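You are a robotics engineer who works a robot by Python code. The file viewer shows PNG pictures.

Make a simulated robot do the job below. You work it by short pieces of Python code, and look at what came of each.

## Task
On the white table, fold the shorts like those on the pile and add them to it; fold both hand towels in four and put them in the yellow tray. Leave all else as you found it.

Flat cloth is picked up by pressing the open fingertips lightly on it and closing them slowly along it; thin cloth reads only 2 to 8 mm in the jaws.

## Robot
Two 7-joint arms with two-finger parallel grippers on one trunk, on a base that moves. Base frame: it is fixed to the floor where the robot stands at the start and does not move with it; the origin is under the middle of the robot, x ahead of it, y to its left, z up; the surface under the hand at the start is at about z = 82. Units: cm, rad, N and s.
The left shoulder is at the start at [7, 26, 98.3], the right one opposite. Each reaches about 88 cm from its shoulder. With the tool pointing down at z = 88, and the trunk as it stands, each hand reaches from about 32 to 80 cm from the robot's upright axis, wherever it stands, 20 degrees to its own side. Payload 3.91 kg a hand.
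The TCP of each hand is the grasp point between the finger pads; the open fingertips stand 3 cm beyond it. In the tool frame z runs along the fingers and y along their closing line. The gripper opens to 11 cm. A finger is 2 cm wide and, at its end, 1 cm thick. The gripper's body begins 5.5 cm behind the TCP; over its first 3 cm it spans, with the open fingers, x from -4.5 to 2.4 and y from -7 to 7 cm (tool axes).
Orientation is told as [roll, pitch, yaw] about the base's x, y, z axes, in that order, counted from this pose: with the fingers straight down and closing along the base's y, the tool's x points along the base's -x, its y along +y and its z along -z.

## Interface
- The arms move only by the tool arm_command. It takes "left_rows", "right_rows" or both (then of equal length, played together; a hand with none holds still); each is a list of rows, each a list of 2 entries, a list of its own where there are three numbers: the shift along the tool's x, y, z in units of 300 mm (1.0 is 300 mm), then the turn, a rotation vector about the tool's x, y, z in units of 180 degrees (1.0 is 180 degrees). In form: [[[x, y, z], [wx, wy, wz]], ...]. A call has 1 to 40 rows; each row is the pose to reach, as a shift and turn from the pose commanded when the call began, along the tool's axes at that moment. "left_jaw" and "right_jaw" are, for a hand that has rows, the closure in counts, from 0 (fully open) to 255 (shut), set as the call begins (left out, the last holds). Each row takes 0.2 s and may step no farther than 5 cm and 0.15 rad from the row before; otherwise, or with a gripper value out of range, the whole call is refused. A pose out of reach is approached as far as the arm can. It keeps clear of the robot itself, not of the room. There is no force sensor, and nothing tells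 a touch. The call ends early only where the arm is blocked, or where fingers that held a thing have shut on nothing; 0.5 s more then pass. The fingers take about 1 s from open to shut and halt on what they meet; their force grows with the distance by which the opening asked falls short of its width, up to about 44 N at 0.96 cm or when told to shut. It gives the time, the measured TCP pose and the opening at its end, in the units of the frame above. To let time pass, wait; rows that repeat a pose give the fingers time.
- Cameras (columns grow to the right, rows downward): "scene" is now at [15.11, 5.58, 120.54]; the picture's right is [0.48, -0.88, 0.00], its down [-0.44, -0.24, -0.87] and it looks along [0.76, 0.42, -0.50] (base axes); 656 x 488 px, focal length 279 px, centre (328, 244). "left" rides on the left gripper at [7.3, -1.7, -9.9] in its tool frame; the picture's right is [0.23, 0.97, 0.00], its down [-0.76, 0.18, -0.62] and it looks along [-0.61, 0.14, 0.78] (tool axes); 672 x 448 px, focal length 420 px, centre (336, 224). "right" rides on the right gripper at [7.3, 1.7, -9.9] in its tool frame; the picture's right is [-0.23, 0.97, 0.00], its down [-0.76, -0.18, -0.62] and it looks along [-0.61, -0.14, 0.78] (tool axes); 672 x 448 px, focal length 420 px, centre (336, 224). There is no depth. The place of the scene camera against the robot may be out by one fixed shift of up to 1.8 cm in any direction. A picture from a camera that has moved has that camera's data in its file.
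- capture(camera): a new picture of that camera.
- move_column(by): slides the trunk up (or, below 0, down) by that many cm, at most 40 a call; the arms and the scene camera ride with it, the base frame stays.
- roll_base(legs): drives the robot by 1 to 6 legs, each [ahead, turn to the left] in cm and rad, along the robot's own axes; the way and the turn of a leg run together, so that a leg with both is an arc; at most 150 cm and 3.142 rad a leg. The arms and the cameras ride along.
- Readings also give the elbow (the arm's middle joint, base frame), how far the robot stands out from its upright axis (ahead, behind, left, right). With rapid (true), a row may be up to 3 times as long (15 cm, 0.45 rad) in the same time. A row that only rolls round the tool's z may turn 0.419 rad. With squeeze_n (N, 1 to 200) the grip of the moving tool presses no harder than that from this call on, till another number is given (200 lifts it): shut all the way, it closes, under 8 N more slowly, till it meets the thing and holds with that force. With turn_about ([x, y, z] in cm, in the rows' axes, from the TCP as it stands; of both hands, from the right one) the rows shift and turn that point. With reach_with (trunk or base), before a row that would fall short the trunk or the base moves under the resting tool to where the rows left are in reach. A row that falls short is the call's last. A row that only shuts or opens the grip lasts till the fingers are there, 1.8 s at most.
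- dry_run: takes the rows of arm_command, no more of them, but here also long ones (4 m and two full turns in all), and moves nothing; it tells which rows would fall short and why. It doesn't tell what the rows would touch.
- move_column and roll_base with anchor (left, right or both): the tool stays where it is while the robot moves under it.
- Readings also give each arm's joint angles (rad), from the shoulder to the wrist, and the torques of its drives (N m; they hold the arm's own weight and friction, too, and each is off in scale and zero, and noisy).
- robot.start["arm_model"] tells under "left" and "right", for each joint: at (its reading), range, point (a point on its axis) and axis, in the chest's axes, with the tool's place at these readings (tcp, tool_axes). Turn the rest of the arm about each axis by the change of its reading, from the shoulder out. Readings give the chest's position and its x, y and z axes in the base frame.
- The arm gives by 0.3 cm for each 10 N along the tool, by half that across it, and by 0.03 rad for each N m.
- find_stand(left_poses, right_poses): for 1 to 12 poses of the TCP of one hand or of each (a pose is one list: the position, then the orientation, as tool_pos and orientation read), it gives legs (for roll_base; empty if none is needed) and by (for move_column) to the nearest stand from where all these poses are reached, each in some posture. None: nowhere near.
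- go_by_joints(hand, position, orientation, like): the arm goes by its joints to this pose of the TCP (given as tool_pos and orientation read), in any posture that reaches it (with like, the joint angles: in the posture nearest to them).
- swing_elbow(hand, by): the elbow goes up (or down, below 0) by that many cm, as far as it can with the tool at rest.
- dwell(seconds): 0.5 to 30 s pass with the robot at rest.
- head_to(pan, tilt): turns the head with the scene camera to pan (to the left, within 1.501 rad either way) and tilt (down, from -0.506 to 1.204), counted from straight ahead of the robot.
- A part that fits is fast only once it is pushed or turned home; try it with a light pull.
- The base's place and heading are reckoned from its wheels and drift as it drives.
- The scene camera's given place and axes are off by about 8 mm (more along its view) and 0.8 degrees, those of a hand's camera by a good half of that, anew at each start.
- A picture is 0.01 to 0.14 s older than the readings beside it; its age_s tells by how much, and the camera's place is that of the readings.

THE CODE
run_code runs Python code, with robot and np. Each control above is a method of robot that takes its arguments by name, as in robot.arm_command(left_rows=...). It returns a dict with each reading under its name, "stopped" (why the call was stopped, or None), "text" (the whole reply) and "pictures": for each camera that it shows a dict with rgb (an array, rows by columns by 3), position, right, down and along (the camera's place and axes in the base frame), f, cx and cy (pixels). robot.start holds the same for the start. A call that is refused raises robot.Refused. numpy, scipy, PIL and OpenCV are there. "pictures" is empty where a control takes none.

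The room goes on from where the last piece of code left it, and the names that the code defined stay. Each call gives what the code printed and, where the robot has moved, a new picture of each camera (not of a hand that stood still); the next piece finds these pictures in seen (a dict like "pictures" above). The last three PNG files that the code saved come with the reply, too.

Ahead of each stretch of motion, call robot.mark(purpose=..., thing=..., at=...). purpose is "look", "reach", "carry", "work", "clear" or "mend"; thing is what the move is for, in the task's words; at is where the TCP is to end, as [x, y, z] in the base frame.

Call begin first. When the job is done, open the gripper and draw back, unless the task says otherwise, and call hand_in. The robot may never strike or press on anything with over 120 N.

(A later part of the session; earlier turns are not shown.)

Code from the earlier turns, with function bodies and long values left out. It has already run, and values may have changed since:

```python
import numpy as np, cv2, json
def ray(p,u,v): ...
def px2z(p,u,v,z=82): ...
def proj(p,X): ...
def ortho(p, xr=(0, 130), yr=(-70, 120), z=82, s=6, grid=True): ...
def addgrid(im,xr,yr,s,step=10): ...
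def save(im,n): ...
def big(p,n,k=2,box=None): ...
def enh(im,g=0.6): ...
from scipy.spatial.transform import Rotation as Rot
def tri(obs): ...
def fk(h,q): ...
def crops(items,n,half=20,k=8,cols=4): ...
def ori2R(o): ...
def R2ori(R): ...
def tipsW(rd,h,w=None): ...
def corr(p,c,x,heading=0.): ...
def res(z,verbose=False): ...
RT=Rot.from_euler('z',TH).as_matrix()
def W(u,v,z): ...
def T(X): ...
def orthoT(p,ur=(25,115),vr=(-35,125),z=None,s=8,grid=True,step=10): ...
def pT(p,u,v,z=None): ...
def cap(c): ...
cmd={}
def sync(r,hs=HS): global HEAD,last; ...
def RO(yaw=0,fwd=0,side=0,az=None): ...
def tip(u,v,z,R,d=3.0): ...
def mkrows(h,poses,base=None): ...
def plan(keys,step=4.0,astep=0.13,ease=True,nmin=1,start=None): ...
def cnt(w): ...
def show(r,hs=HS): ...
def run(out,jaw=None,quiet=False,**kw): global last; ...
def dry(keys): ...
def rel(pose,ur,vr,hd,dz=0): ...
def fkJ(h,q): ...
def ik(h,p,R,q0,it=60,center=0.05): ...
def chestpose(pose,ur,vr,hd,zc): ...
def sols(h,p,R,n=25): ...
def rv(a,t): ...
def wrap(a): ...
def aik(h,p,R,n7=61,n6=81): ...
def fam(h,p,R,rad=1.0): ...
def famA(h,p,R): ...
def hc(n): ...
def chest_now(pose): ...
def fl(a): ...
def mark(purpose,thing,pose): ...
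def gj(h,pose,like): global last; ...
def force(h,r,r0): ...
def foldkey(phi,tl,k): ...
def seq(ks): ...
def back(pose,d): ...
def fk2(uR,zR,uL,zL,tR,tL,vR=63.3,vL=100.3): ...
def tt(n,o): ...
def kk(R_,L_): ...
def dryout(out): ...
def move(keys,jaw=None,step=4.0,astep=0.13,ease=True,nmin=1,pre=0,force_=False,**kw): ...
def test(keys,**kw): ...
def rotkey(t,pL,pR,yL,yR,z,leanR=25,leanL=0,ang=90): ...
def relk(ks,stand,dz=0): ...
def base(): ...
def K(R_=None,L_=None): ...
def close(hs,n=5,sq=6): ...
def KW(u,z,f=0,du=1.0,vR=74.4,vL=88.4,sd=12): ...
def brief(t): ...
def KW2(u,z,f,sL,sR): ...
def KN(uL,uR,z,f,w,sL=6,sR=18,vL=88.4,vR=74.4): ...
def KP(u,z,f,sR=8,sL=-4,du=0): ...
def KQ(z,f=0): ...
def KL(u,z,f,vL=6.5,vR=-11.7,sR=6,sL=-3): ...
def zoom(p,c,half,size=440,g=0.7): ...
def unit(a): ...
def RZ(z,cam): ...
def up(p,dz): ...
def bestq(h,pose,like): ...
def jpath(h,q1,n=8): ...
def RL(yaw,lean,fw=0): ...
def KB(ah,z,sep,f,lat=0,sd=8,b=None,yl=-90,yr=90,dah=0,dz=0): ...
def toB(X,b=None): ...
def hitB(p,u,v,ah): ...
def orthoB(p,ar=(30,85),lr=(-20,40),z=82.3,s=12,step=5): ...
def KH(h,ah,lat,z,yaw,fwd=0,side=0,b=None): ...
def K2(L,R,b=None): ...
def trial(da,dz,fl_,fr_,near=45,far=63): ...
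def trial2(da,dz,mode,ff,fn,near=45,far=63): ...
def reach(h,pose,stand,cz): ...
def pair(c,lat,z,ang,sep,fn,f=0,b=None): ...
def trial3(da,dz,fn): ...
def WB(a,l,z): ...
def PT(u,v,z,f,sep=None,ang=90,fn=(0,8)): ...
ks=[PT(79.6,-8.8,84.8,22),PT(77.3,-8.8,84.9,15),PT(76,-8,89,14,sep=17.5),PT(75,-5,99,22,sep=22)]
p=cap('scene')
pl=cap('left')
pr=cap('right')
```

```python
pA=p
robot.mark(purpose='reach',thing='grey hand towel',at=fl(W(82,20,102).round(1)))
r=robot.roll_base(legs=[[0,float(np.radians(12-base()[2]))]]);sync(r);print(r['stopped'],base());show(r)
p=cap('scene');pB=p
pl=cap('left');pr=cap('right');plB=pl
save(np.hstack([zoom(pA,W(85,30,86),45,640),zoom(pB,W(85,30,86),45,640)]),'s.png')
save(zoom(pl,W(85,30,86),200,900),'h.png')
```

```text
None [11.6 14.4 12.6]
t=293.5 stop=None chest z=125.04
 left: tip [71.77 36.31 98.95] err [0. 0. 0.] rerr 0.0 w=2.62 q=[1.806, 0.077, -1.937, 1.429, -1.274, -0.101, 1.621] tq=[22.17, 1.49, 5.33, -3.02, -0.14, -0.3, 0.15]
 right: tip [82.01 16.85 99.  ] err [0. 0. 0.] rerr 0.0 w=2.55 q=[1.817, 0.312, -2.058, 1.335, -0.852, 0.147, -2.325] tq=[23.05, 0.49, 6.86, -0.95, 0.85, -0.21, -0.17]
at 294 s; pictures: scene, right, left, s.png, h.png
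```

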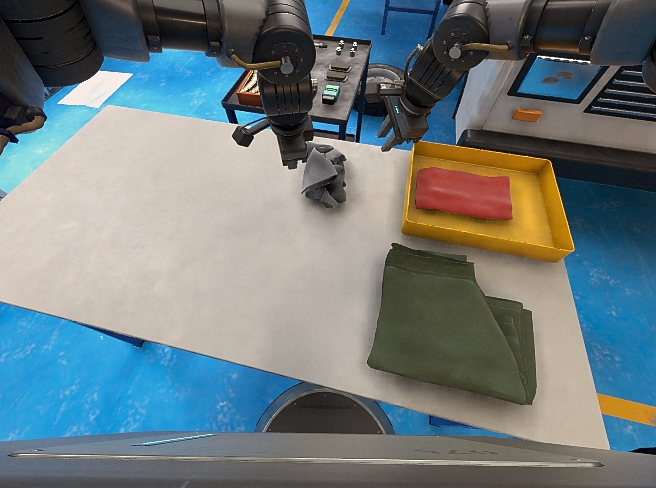

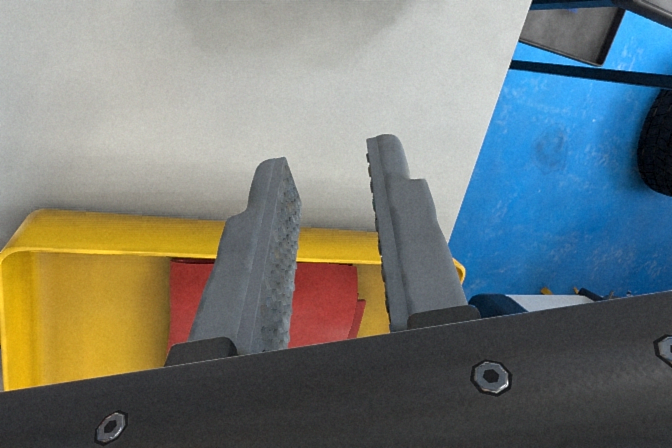

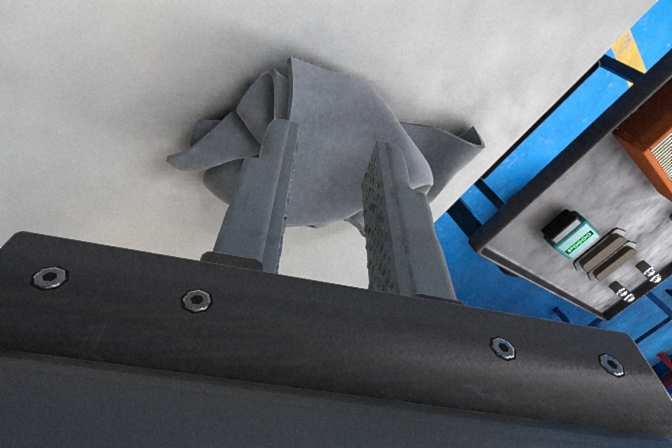

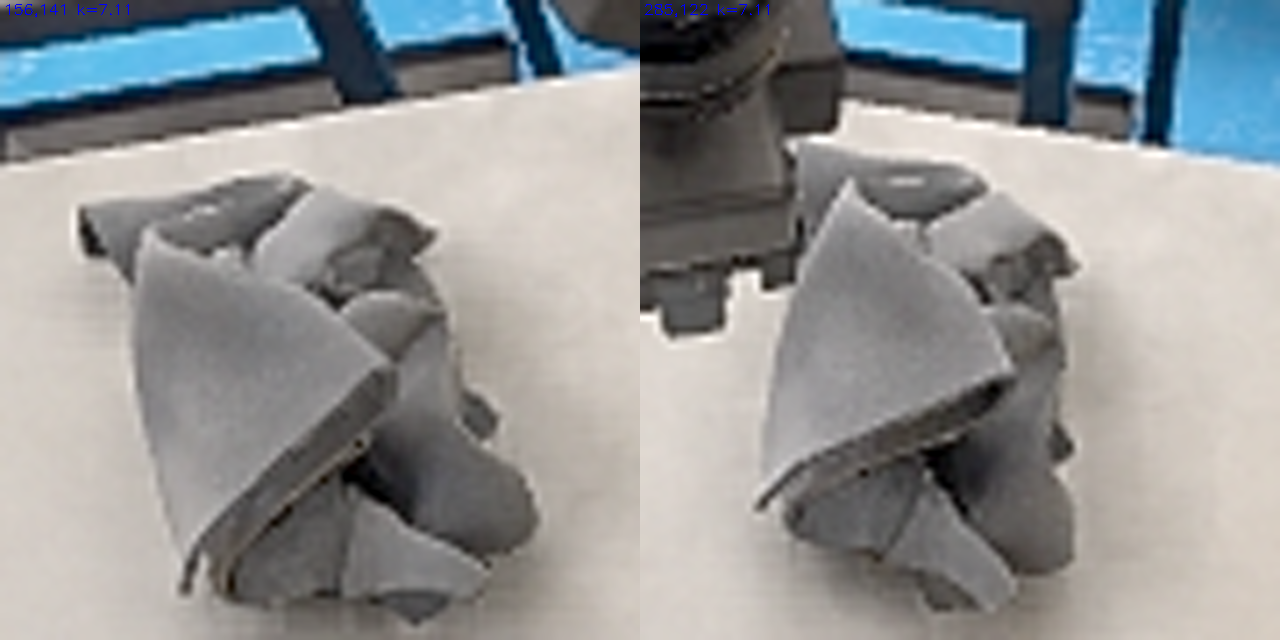

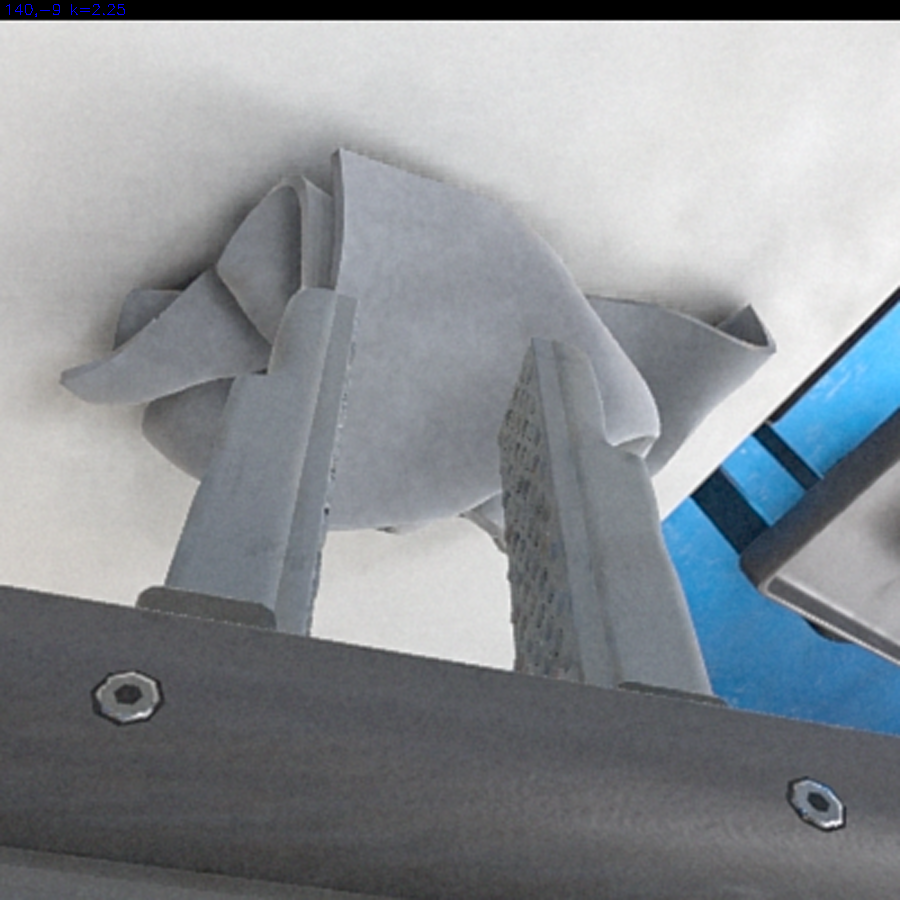

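```python
zB=lambda x,y:(283+(x-640)/7.11,122+y/7.11); zA=lambda x,y:(156+x/7.11,141+y/7.11); zL=lambda x,y:(140+x/2.25,-9+y/2.25)
C1=tt('C1',[(pl,*zL(338,150)),(pB,*zB(760,507)),(pA,*zA(187,590))])
T2=tt('near tip',[(pl,*zL(62,378)),(pB,*zB(1005,603)),(pA,*zA(488,575))])
T3=tt('flap far apex',[(pl,*zL(657,440)),(pB,*zB(850,180)),(pA,*zA(148,230))])
T4=tt('far-left top',[(pl,*zL(775,349)),(pB,*zB(795,145)),(pA,*zA(80,208))])
T5=tt('second layer fold',[(pl,*zL(300,177)),(pB,*zB(790,520)),(pA,*zA(218,592))])
T6=tt('right fold',[(pB,*zB(1015,372)),(pA,*zA(392,368))])
print(T(pl['position']),T(pB['position']),T(pA['position']))
# the flap's near edge: rays of the left picture met with the scene picture's edge
def edge3(p1,pts1,p2,poly2):
    P2=np.array(poly2,float);t=np.linspace(0,len(P2)-1,300);P2=np.c_[np.interp(t,np.arange(len(P2)),P2[:,0]),np.interp(t,np.arange(len(P2)),P2[:,1])]
    for u,v in pts1:
        zs=np.arange(82,100,0.05);X=np.array([pT(p1,u,v,z) for z in zs]);uv=proj(p2,X@RT.T)[0]
        d=np.linalg.norm(uv[:,None]-P2[None],axis=2).min(1);i=d.argmin();print('  ',X[i].round(1),d[i].round(2))
edge3(pl,[zL(340,190),zL(341,240),zL(337,288),zL(328,520)],pB,[zB(760,507),zB(795,468),zB(850,440),zB(930,402),zB(1015,368)])
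save(zoom(pl,W(*C1),70,900),'h.png')
```

```text
C1 [75.85 36.15 83.22] [[-0.4, -3.1], [1.4, 0.3], [-1.2, -0.4]]
near tip [72.72 25.52 84.05] [[2.3, 2.3], [1.8, 0.2], [-2.0, 1.3]]
flap far apex [88.11 35.41 89.49] [[-3.6, -4.4], [1.7, -0.1], [-2.1, -1.1]]
far-left top [95.42 40.17 84.82] [[-2.3, -2.8], [1.2, -0.2], [-1.4, -0.5]]
second layer fold [75.25 34.86 83.47] [[-0.5, -2.6], [1.0, 0.2], [-0.8, -0.4]]
right fold [85.29 28.39 83.11] [[-0.1, 0.7], [-0.2, -0.7]]
[ 62.67436821  39.87859367 110.77785393] [ 25.50951346  16.91917302 141.81459127] [ 25.05971645  10.13863778 141.80368458]
   [75.8 35.4 85.1] 0.06
   [76.3 34.4 85.9] 0.05
   [76.8 33.3 86.6] 0.02
   [80.1 27.3 89.1] 1.27
at 294 s; pictures: h.png
```

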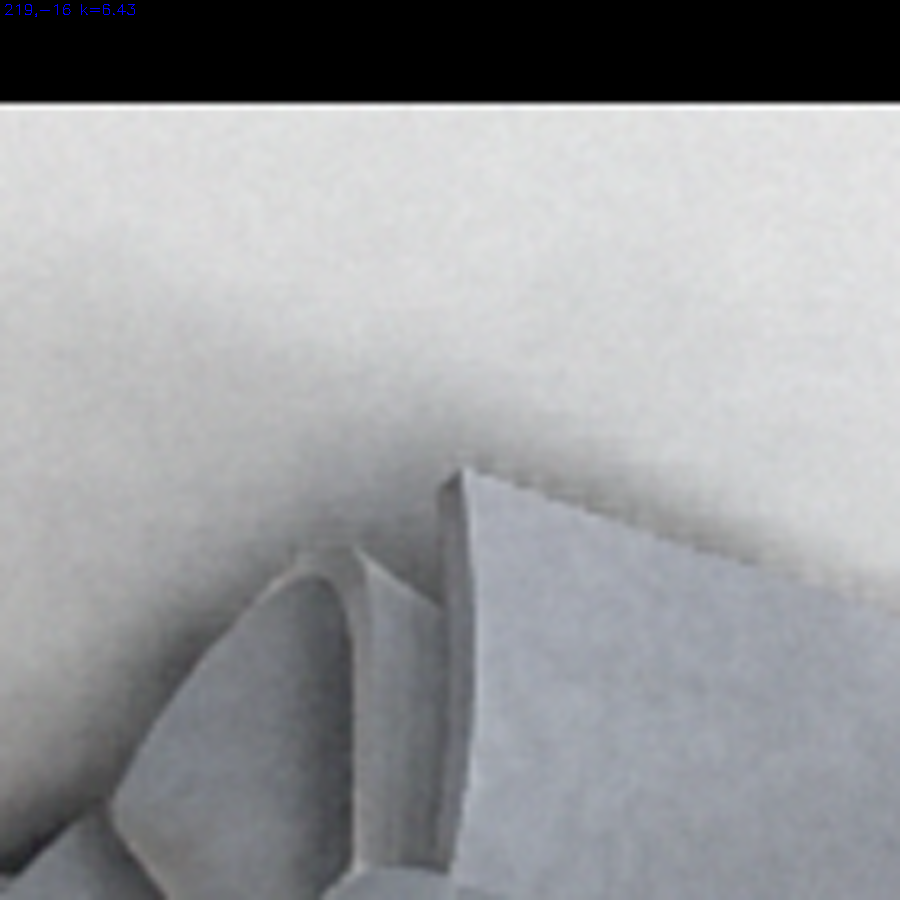

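```python
def RF(f,x):
    "tool rotation from finger direction f and camera side x (table axes)"
    f=np.array(f,float);f/=np.linalg.norm(f);x=np.array(x,float);x-=f*(x@f);x/=np.linalg.norm(x)
    return RT@np.c_[x,np.cross(f,x),f]
def RA(az,pitch,roll=0):
    "fingers toward azimuth az, pitch below the horizontal, camera on top, then rolled about the fingers"
    a,q=np.radians([az,pitch]);f=[np.cos(a)*np.cos(q),np.sin(a)*np.cos(q),-np.sin(q)]
    return RF(f,[np.cos(a)*np.sin(q),np.sin(a)*np.sin(q),np.cos(q)])@Rot.from_euler('z',roll,degrees=True).as_matrix()
Rg=RA(18,42,18);print((RT.T@Rg).round(2))
Lk=[tip(70,35,96,RA(10,58,-35)),tip(72.5,34.3,89.8,Rg)]
Rk=[tip(76,14,100,RO(190,20,5)),tip(70,15,97,RO(105,15,10))]
print(brief(dryout(plan({'left':Lk,'right':Rk}))))
```

```text
[[ 0.7   0.1   0.71]
 [-0.1  -0.97  0.23]
 [ 0.71 -0.23 -0.67]]
right : row 26, 27, 28 (row 26: joint 3, 7 at its end ; short by 0.2 cm and 1.955 rad
at 294 s; pictures: scene
```

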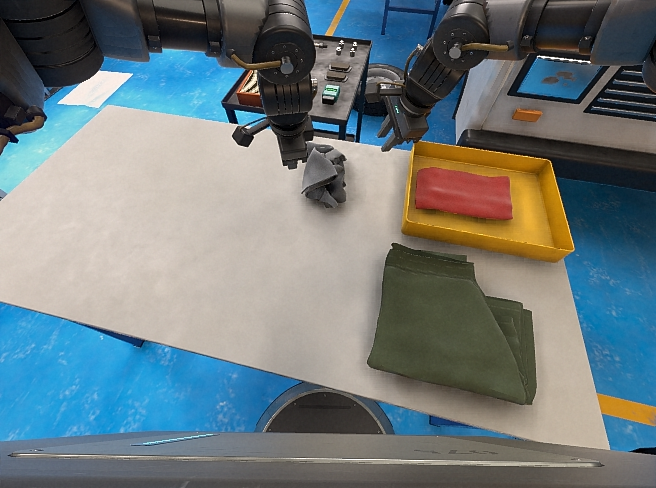

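```python
_mk=mkrows
def mkrows(h,poses):
    rows=_mk(h,poses);prev=np.zeros(3)
    for rw in rows:
        w=np.array(rw[1]);n=np.linalg.norm(w)
        if n>0.3:
            w2=w-2*w/n
            if np.linalg.norm(w2-prev)<np.linalg.norm(w-prev): w=w2
        rw[1]=[float(x) for x in w];prev=w
    return rows
out=plan({'left':Lk,'right':Rk});print(len(out['left']),brief(dryout(out)))
```

```text
28 OK
at 294 s; pictures: scene
```

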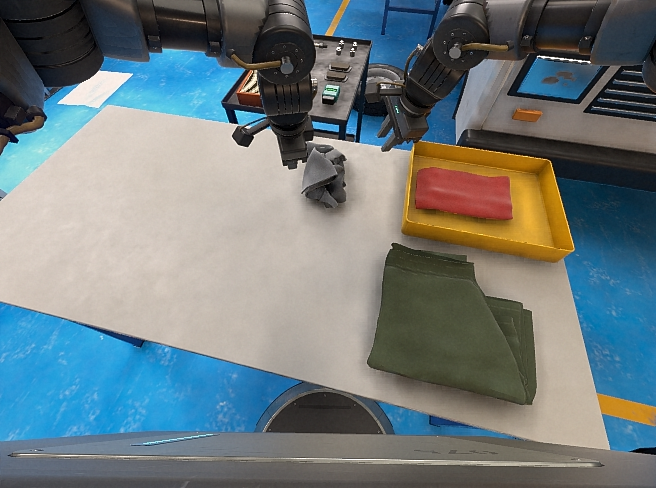

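```python
Rk=[tip(76,13,100,RO(195,20,5)),tip(69,13,97,RO(105,15,10))]
mark('reach','grey hand towel',Lk[-1])
r=move({'left':Lk,'right':Rk},jaw={'left':3.0,'right':6},astep=0.14)
p=cap('scene');pl=cap('left');pr=cap('right');plC=pl;prC=pr
save(zoom(pl,W(76,32,84),190,950),'l.png');save(zoom(pr,W(83,28,85),130,950),'r.png')
```

```text
t=299.4 stop=None chest z=125.09
 left: tip [72.51 34.31 89.77] err [ 0.    0.03 -0.03] rerr 0.3 w=3.03 q=[1.639, -0.035, -2.204, 1.606, -1.093, -0.777, -0.094] tq=[20.89, 0.29, 4.77, -1.88, -0.3, -0.72, 0.18]
 right: tip [68.98 13.02 97.02] err [-0.    0.01  0.03] rerr 0.2 w=6.05 q=[1.717, 0.449, -1.787, 1.876, -1.229, -0.188, 1.367] tq=[20.42, 0.64, 7.44, 0.68, 0.32, -0.22, -0.17]
at 299 s; pictures: scene, right, left, l.png, r.png
```

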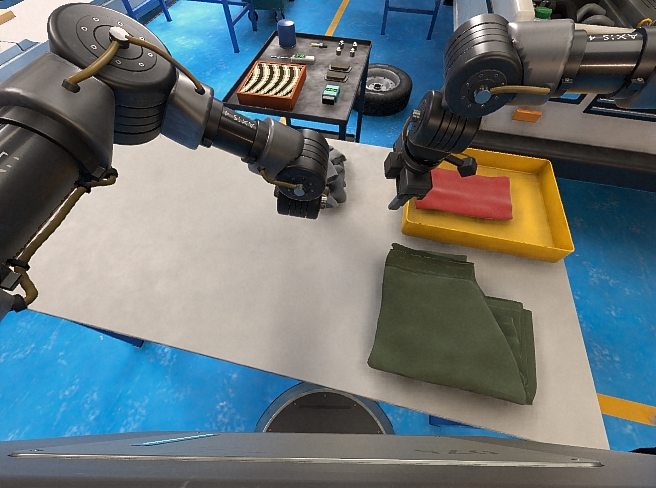

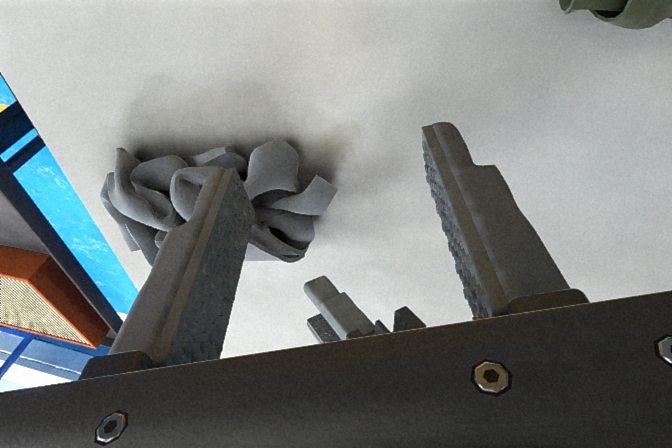

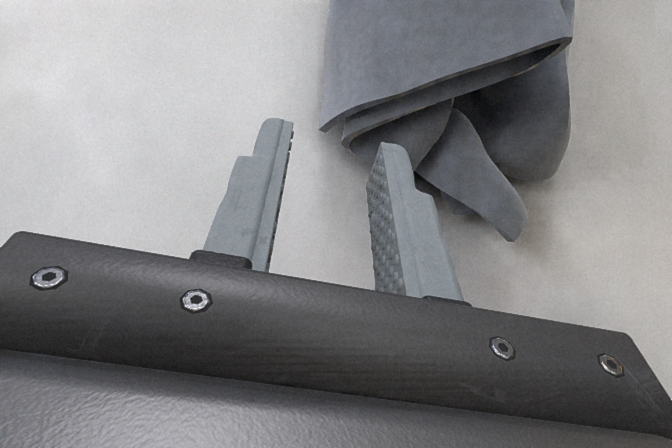

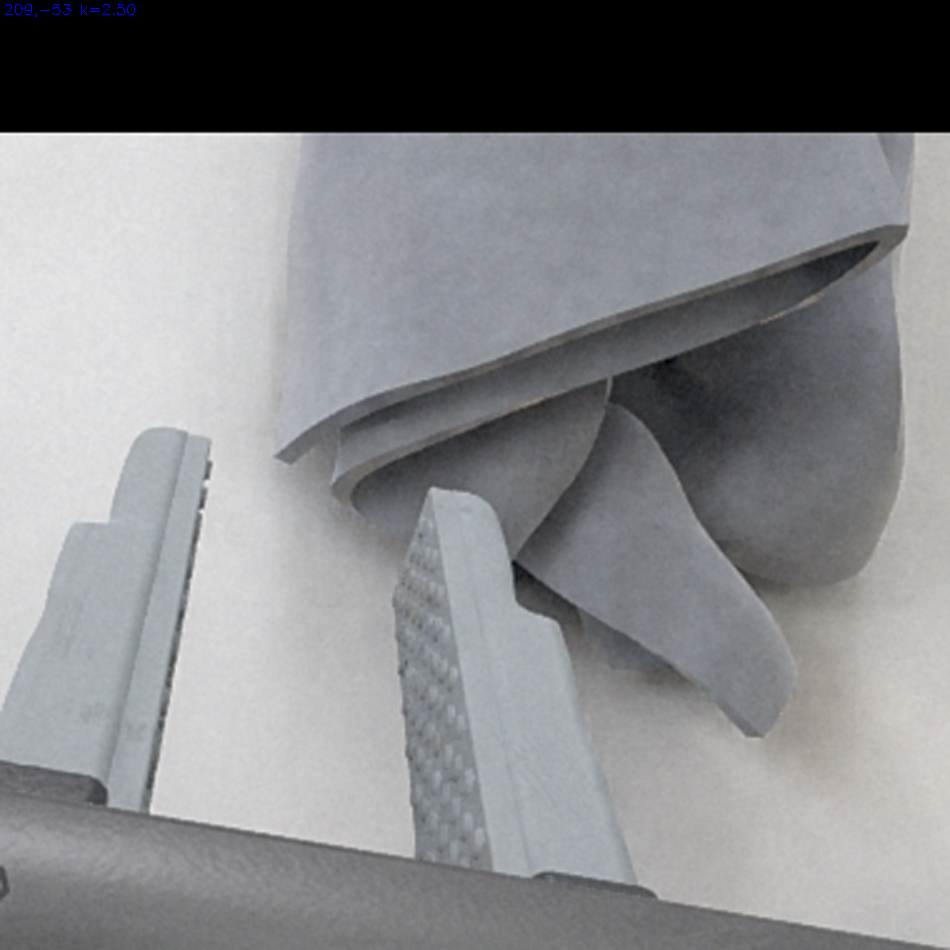

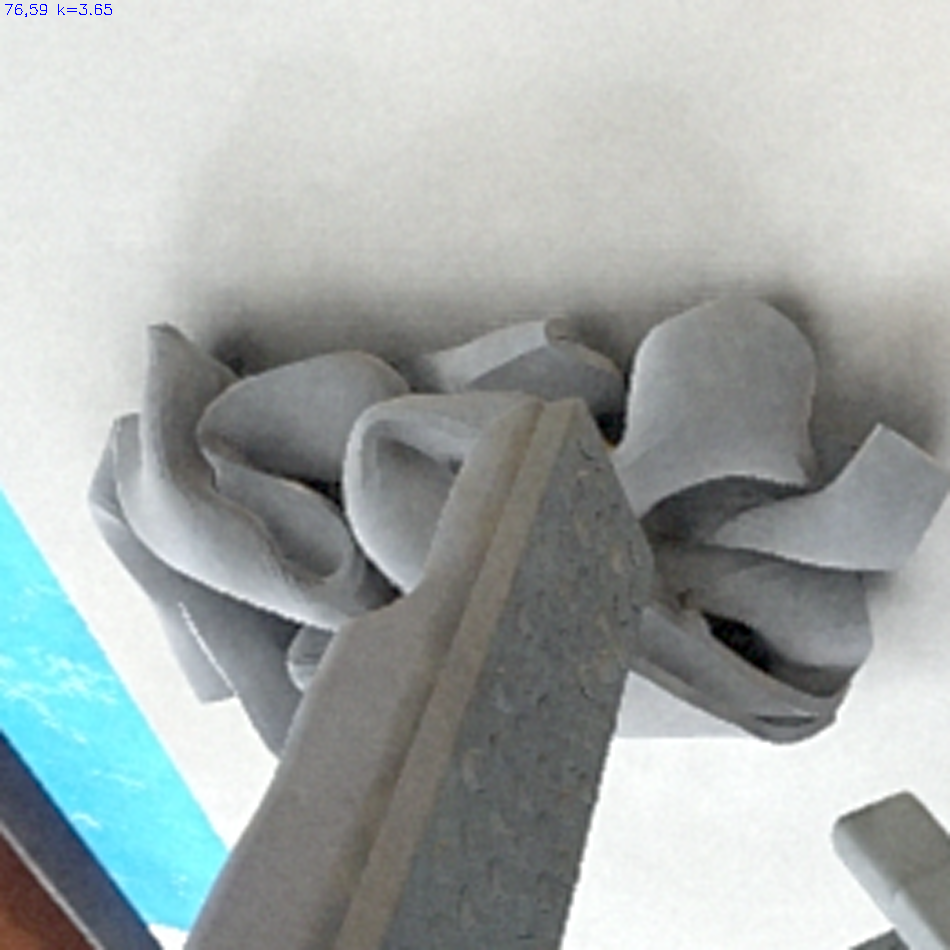

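```python
def zp(p,u,v,half,size=640,g=0.7):
    im=cv2.copyMakeBorder(p['rgb'],300,300,300,300,cv2.BORDER_CONSTANT)[v+300-half:v+300+half,u+300-half:u+300+half]
    t=cv2.resize(enh(im,g),(size,size),interpolation=cv2.INTER_CUBIC);cv2.putText(t,f'{u-half},{v-half} k={size/2/half:.2f}',(3,14),0,0.5,(0,0,255),1);return t
save(np.hstack([zp(pr,300,205,50),zp(pl,480,180,80),zp(plB,210,140,64)]),'z.png')
T2=tt('T2',[(pr,338,189),(pl,511,241),(plB,167.5,159)])
C1=tt('C1',[(pl,322,130),(plB,290.5,58)])
T5=tt('T5',[(pl,343,143),(plB,273,69.5)])
T6=tt('T6',[(pl,571,38),(pB,*zB(1015,372))])
print(T(pl['position']),T(pr['position']))
```

```text
T2 [72.09 25.82 84.4 ] [[-4.0, 0.2], [-0.5, 1.1], [-3.7, -1.7]]
C1 [75.74 36.02 83.59] [[-0.2, -1.9], [-1.4, -0.5]]
T5 [75.24 34.75 83.62] [[-0.1, -0.8], [-0.6, -0.2]]
T6 [78.51 27.02 90.16] [[-2.3, 2.6], [0.2, -0.3]]
[ 68.12375728  31.96528671 104.30645558] [ 66.17878379   3.47916568 107.20294327]
at 299 s; pictures: z.png
```

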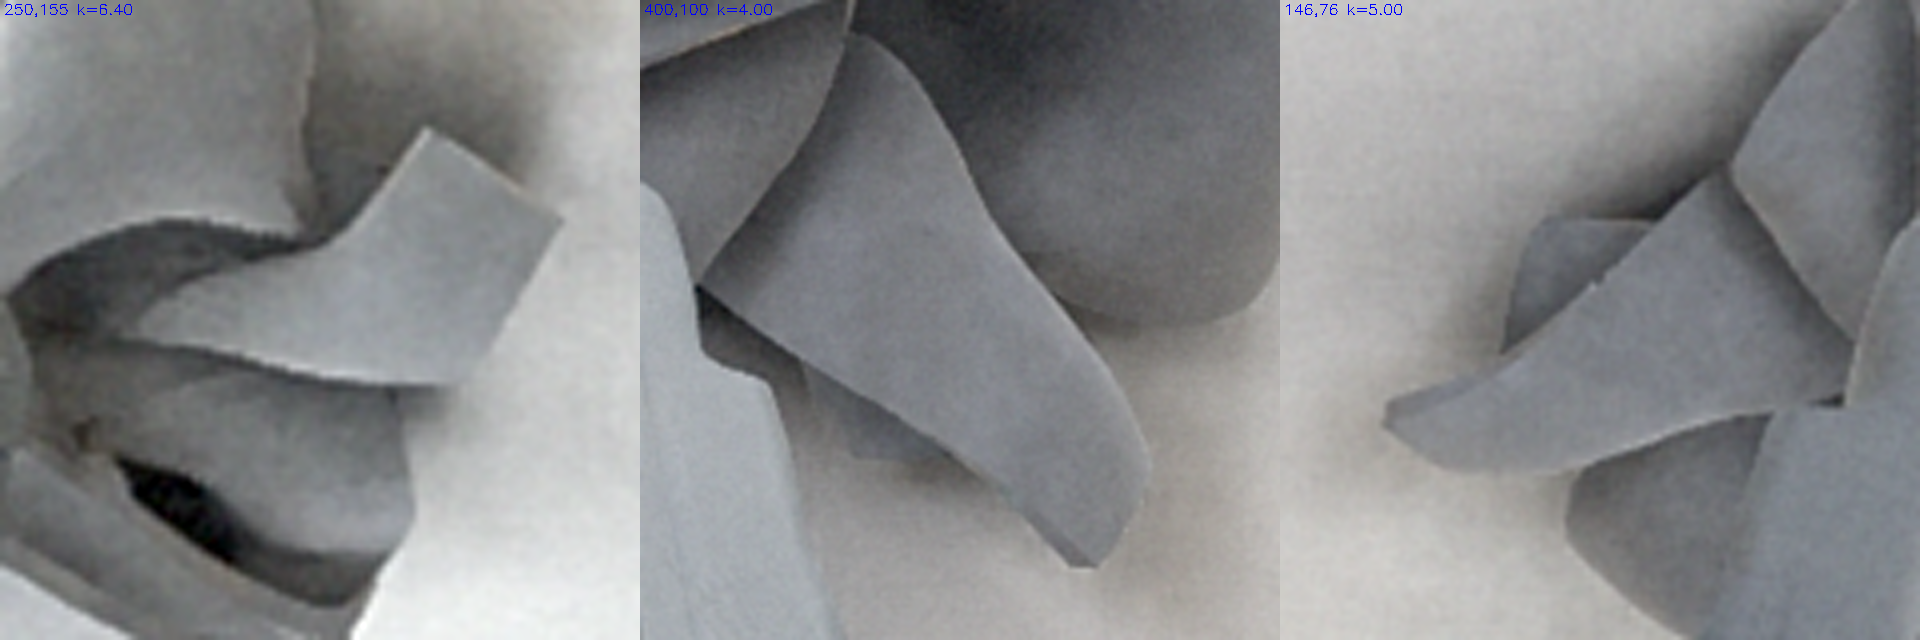

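```python
T2=tt('T2',[(pr,338,189),(pl,511,241.5),(plB,167,160.5)])
zr=lambda x,y:(250+x/6.4,155+y/6.4); zl=lambda x,y:(400+(x-640)/4,100+y/4); zb=lambda x,y:(146+(x-1280)/5,76+y/5)
print('edge A');edge3(pr,[zr(520,188),zr(475,158),zr(428,128)],pl,[zl(1097,567),zl(1135,520),zl(1150,465),zl(1125,390),zl(1060,300)])
print('edge B');edge3(pl,[zl(1060,535),zl(1020,495),zl(950,452),zl(850,390),zl(705,290)],plB,[zb(1385,425),zb(1420,405),zb(1480,373),zb(1560,315),zb(1640,240),zb(1715,175)])
print('edge B/right');edge3(pr,[zr(530,270),zr(490,330),zr(455,383)],pl,[zl(1090,565),zl(1060,535),zl(1020,495),zl(950,452),zl(850,390)])
print('C1 near edge');edge3(pl,[(330,123),(345,111),(370,102),(420,88),(480,67),(540,45)],plB,[(291,58),(291.5,75),(292,95),(290,120),(287,170),(285,222)])
```

```text
T2 [72.08 25.78 84.46] [[-4.0, 0.4], [0.7, 0.9], [-3.6, -2.4]]
edge A
   [72.4 25.5 84.2] 0.19
   [72.9 25.3 84.1] 0.15
   [73.6 25.1 83.9] 0.43
edge B
   [72.2 26.4 85.2] 0.06
   [72.6 26.8 85. ] 0.11
   [72.8 27.8 85.4] 0.1
   [73.3 29.  85.3] 0.08
   [74.5 30.8 83.7] 0.08
edge B/right
   [72.  26.  85.1] 0.62
   [72.4 26.8 85.4] 0.1
   [72.9 27.9 85.4] 0.22
C1 near edge
   [76.3 35.8 83. ] 0.13
   [76.4 34.9 84.9] 0.03
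   [77.3 33.9 84.4] 0.1
   [79.6 31.6 82.5] 0.1
   [81.7 28.6 82.3] 0.15
   [83.9 25.6 82. ] 0.32
at 299 s; pictures: none, as the robot has not moved
```

```python
T2=np.array([72.05,25.8,84.4]);az=22;Rg=RA(az,42,-72);Mg=RT.T@Rg;print(Mg.round(2))
yu=Mg[:,1]*np.sign(Mg[2,1]);dh=np.array([np.cos(np.radians(az)),np.sin(np.radians(az)),0]);wo=4.5
def bylow(Pl,R=Rg,w=wo): return tip(*(np.array(Pl)+yu*w/2),R)
def lowpts(pose,w):
    P=[[x,y,z] for x in(-1,1) for y in(-w/2-1,w/2+1) for z in(3,)]+[[x,y,-5.5] for x in(-4.5,2.4) for y in(-7,7)]
    return np.array([T(pose[0]+pose[1]@np.array(q)) for q in P])
Pl0=T2-1.6*dh;Pl0[2]=83.35
print(lowpts(bylow(Pl0),wo).round(1))
Lk=[tip(68.5,28.5,90,RA(20,44,-45)),bylow(Pl0-0.8*dh+[0,0,1.5]),bylow(Pl0)]
Rk=[tip(69.5,5,102,RO(104,15,18)),tip(70,3,103,RO(103,15,22)),tip(70,3,103,RO(103,15,22))]
mark('reach','grey hand towel',Lk[-1])
r=move({'left':Lk,'right':Rk},jaw={'left':wo},step=[3.5,3,1.2],astep=0.14)
p=cap('scene');pl=cap('left');pr=cap('right')
save(np.hstack([zoom(pl,W(*T2),130,760),zoom(pr,W(*T2),50,760)]),'z.png');print(proj(pl,W(*T2))[0],proj(pr,W(*T2))[0])
```

```text
[[-0.16  0.71  0.69]
 [ 0.96 -0.05  0.28]
 [ 0.23  0.71 -0.67]]
[[70.  24.3 82.4]
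 [74.6 24.  87. ]
 [69.7 26.2 82.9]
 [74.3 25.9 87.5]
 [62.1 18.7 84.6]
 [72.  18.1 94.5]
 [61.  25.4 86.2]
 [70.8 24.7 96.1]]
t=302.6 stop=None chest z=125.07
 left: tip [72.19 25.04 84.92] err [ 0.03 -0.05 -0.03] rerr 0.3 w=4.52 q=[1.428, -0.271, -2.098, 1.257, -1.241, -0.815, 1.496] tq=[19.95, -1.1, 4.47, -0.79, -0.24, -0.71, 0.12]
 right: tip [ 69.98   3.01 103.02] err [-0.02  0.02  0.03] rerr 0.3 w=6.05 q=[1.77, 0.874, -1.689, 2.032, -1.122, -0.058, 1.161] tq=[16.81, -1.84, 7.89, 0.8, 0.82, -0.25, -0.14]
[320.00831811 129.24802554] [370.68369499 163.80518574]
at 303 s; pictures: scene, right, left, z.png
```

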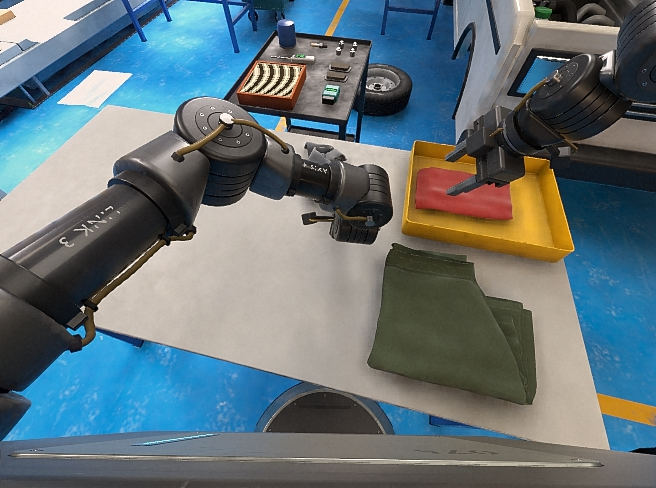

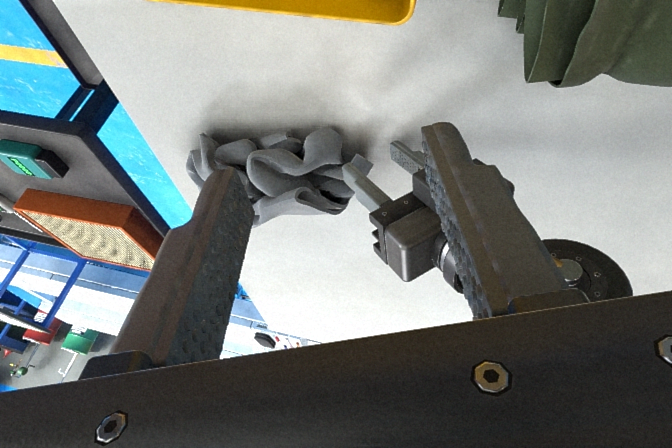

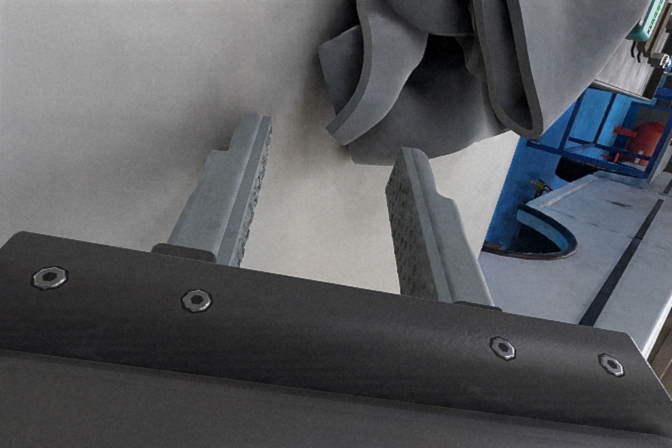

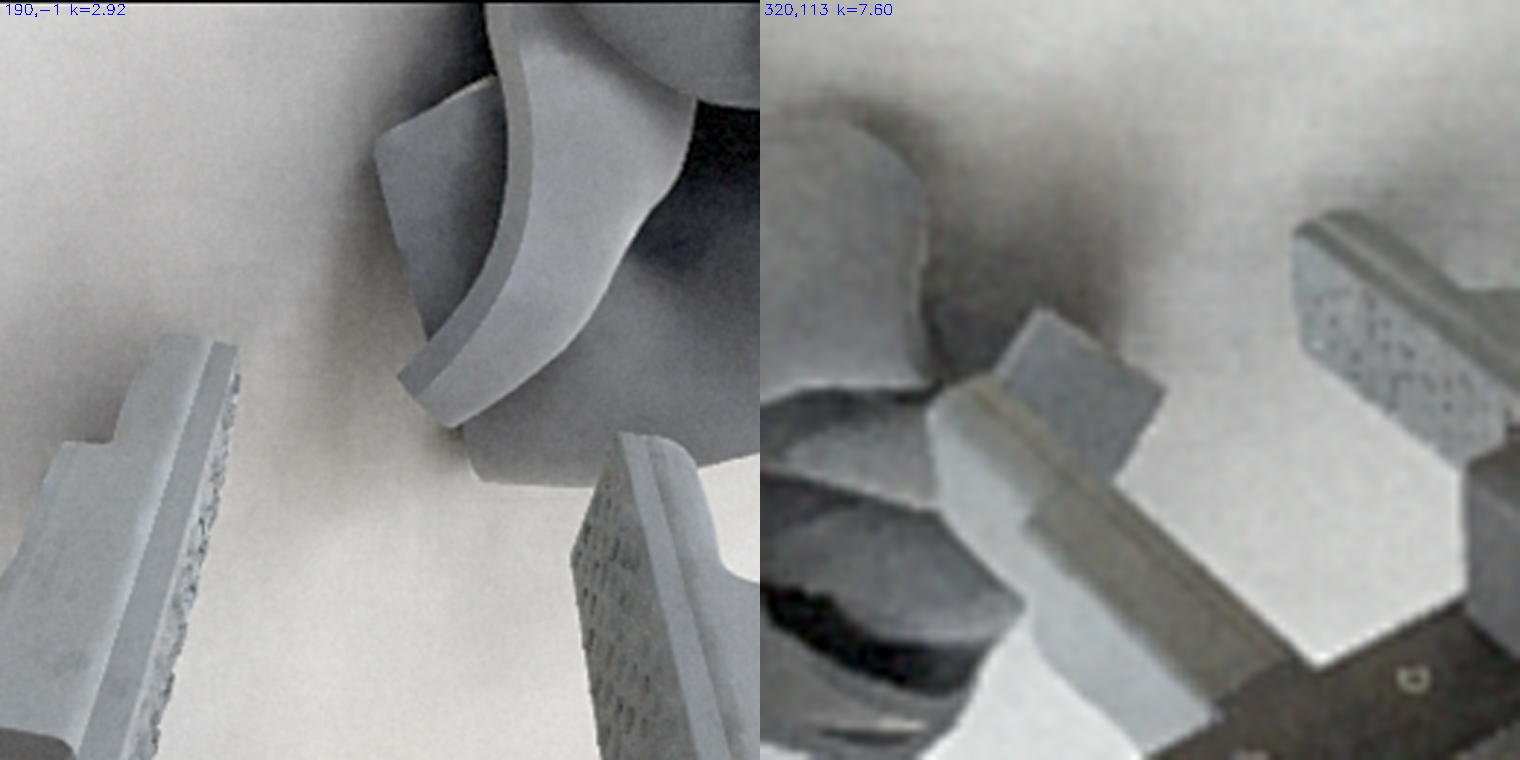

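```python
T2=tt('T2 top',[(pl,332.3,135),(pr,373.6,164.3),(plC,511,241.5)])
tt('T2 top l+r',[(pl,332.3,135),(pr,373.6,164.3)])
A1=tt('A1',[(pl,345,145),(pr,357,153.5),(prC,316.9,175)])
U1=tt('under bit',[(pl,318,49),(plC,452.5,214.5),(plB,199,119.5)])
print('tool coords of T2, A1, bit',[(cmd['left'][1].T@(W(*X)-cmd['left'][0])).round(2) for X in(T2,A1,U1)])
print('edge B');edge3(pl,[(345,120),(360,97),(370,70),(372,30)],plC,[(511,241.5),zl(1060,535),zl(1020,495),zl(950,452),zl(850,390),zl(705,290)])
print([pT(pl,337,115,z).round(1) for z in(82.3,83,83.6)])
```

```text
T2 top [71.98 25.75 84.71] [[-7.5, -2.2], [-2.9, 1.7], [2.9, 2.5]]
T2 top l+r [71.89 25.63 84.81] [[-7.8, 2.1], [-2.1, 1.8]]
A1 [73.63 25.02 84.14] [[-5.9, 1.7], [-0.8, 1.0], [-1.3, 0.7]]
under bit [73.34 28.47 82.42] [[-1.4, -2.2], [-1.5, -3.5], [-2.7, 1.5]]
tool coords of T2, A1, bit [array([ 0.61, -0.32,  3.22]), array([-0.49,  0.48,  4.53]), array([ 2.46, -1.11,  6.44])]
edge B
   [72.2 26.4 85.3] 0.32
   [72.6 27.2 85.5] 0.27
   [72.9 28.1 85.4] 0.23
   [73.6 29.3 84.6] 0.3
[array([75.4, 25.9, 82.3]), array([74.5, 26. , 83. ]), array([73.8, 26.1, 83.6])]
at 303 s; pictures: none, as the robot has not moved
```

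```python
g=(cmd['left'][0]+W(2.8,1.0,-0.15),cmd['left'][1])
mark('reach','grey hand towel',g)
r=move({'left':[g]},step=1.0)
pl0=cap('left')
r=close(['left'],n=5,sq=8)
pl=cap('left');pr=cap('right')
save(np.hstack([zp(pl0,330,130,130,600),zp(pl,330,130,130,600),zoom(pr,W(*T2),50,600)]),'z.png')
```

```text
t=303.8 stop=None chest z=125.05
 left: tip [74.95 26.07 84.82] err [-0.01 -0.02  0.02] rerr 0.2 w=4.52 q=[1.408, -0.237, -2.059, 1.164, -1.14, -0.815, 1.318] tq=[21.08, -0.82, 4.33, -1.02, -0.02, -0.64, 0.08]
t=307.8 stop=None chest z=125.05
 left: tip [74.96 26.16 84.84] err [0.   0.06 0.04] rerr 0.2 w=0.31 q=[1.408, -0.236, -2.058, 1.164, -1.141, -0.815, 1.314] tq=[20.89, -1.34, 4.72, -1.44, -0.07, -0.63, 0.1]
at 308 s; pictures: scene, left, z.png
```

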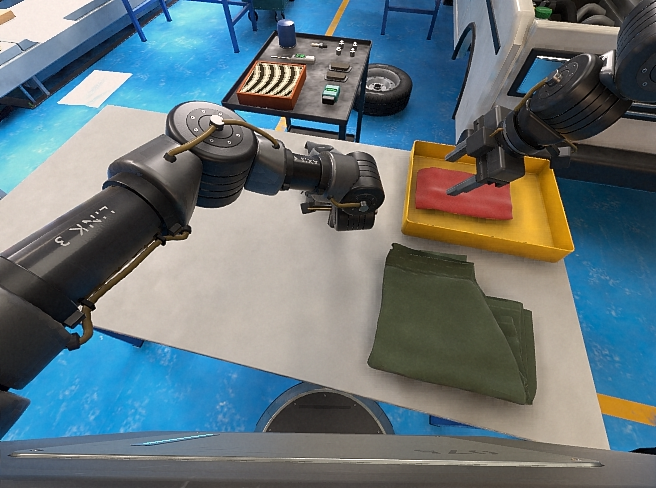

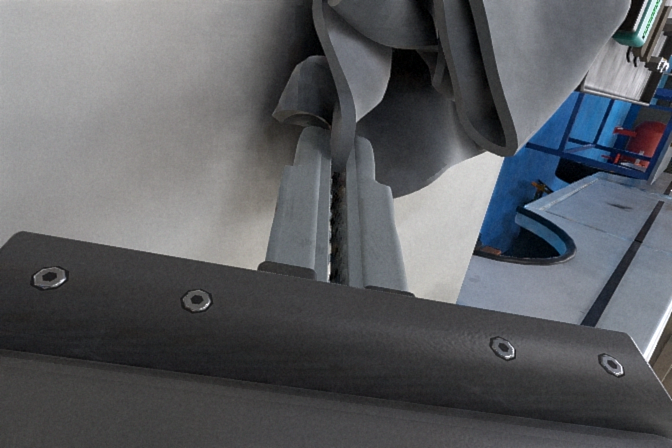

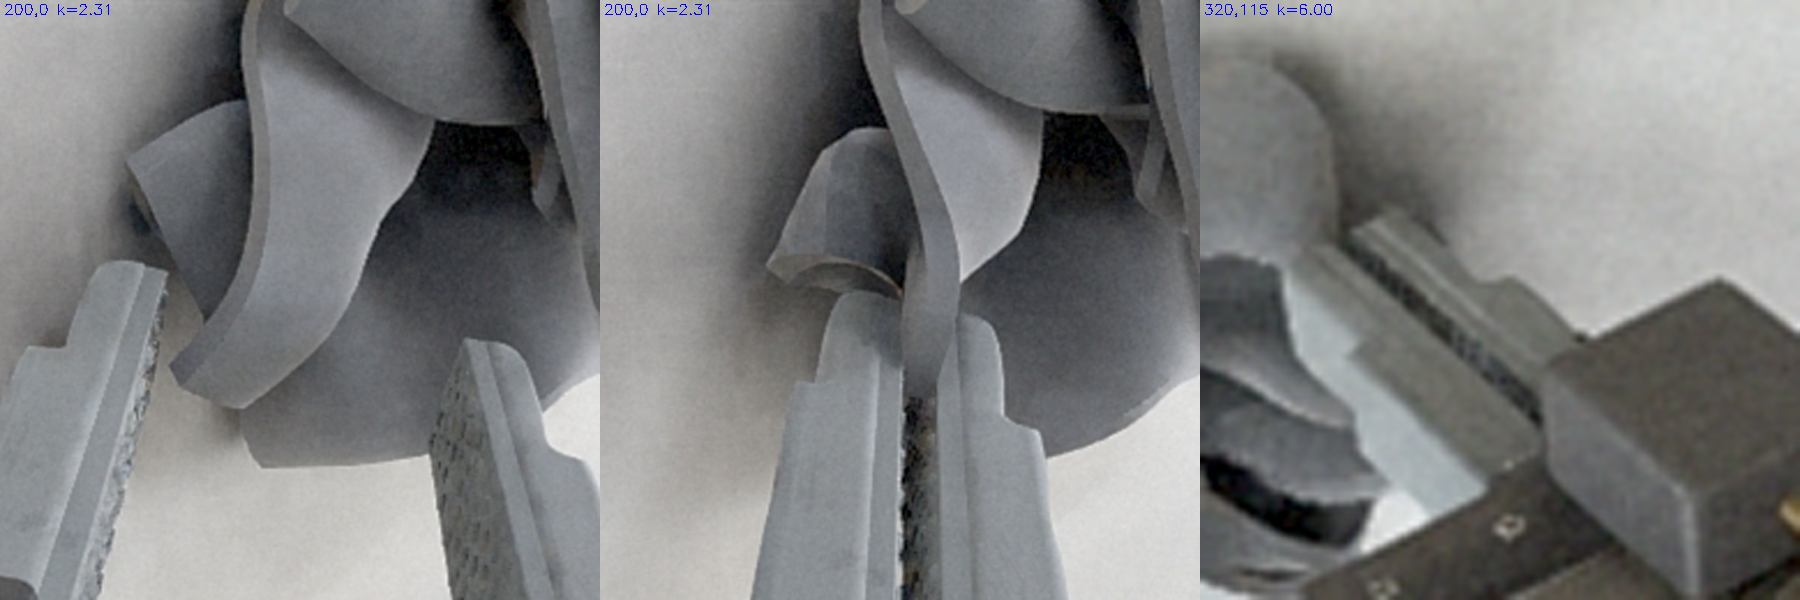

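```python
Lk=[KH('left',62,0,92,-88,46,0),KH('left',58,5,106,-90,46,-3),KH('left',54,10,122,-90,50,-8)]
Rk=[KH('right',54,-24,102,90,15,25),KH('right',52,-22,101,90,15,35),KH('right',50,-18,100,90,12,48)]
print(brief(dryout(plan({'left':Lk,'right':Rk}))))
mark('work','grey hand towel',up(Lk[-1],17.5))
r=close(['left'],n=1,sq=18)
r=move({'left':Lk,'right':Rk},step=[2.5,3.5,3.5],squeeze_n=18)
p0=cap('scene');pr0=cap('right')
if not r['stopped']:
    r=robot.move_column(by=17.5);sync(r);show(r)
p=cap('scene');pl=cap('left');pr=cap('right')
big(p,'s.png');save(np.hstack([pr0['rgb'],pr['rgb']]),'r.png')
```

```text
OK
t=308.6 stop=None chest z=125.05
 left: tip [74.92 26.12 84.81] err [-0.04  0.02  0.01] rerr 0.3 w=0.31 q=[1.407, -0.236, -2.058, 1.164, -1.141, -0.817, 1.316] tq=[20.18, -1.89, 5.01, -1.23, -0.14, -0.71, 0.15]
t=311.9 stop=None chest z=125.04
 left: tip [ 62.11  36.01 122.  ] err [0.   0.08 0.01] rerr 0.4 w=0.31 q=[2.389, 0.3, -1.892, 2.267, -1.222, -0.298, 1.969] tq=[14.62, 0.78, 4.18, -5.48, -0.4, -0.82, 0.16]
 right: tip [ 64.37   7.82 100.04] err [0.04 0.08 0.04] rerr 0.2 w=6.05 q=[1.454, 1.04, -1.613, 2.03, -0.654, 0.178, 1.009] tq=[15.23, 1.48, 7.79, 2.67, 1.42, 0.13, -0.11]
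t=316.1 stop=None chest z=142.57
 left: tip [ 62.14  35.96 139.41] err [0. 0. 0.] rerr 0.0 w=0.31 q=[2.398, 0.295, -1.908, 2.271, -1.208, -0.3, 1.974] tq=[15.63, 2.09, 4.65, -5.66, -0.37, -0.7, 0.09]
 right: tip [ 64.34   7.75 117.42] err [0. 0. 0.] rerr 0.0 w=6.05 q=[1.468, 1.04, -1.637, 2.032, -0.641, 0.18, 1.009] tq=[16.07, 1.59, 8.07, 2.96, 1.36, 0.22, -0.05]
at 318 s; pictures: scene, right, left, s.png, r.png
```

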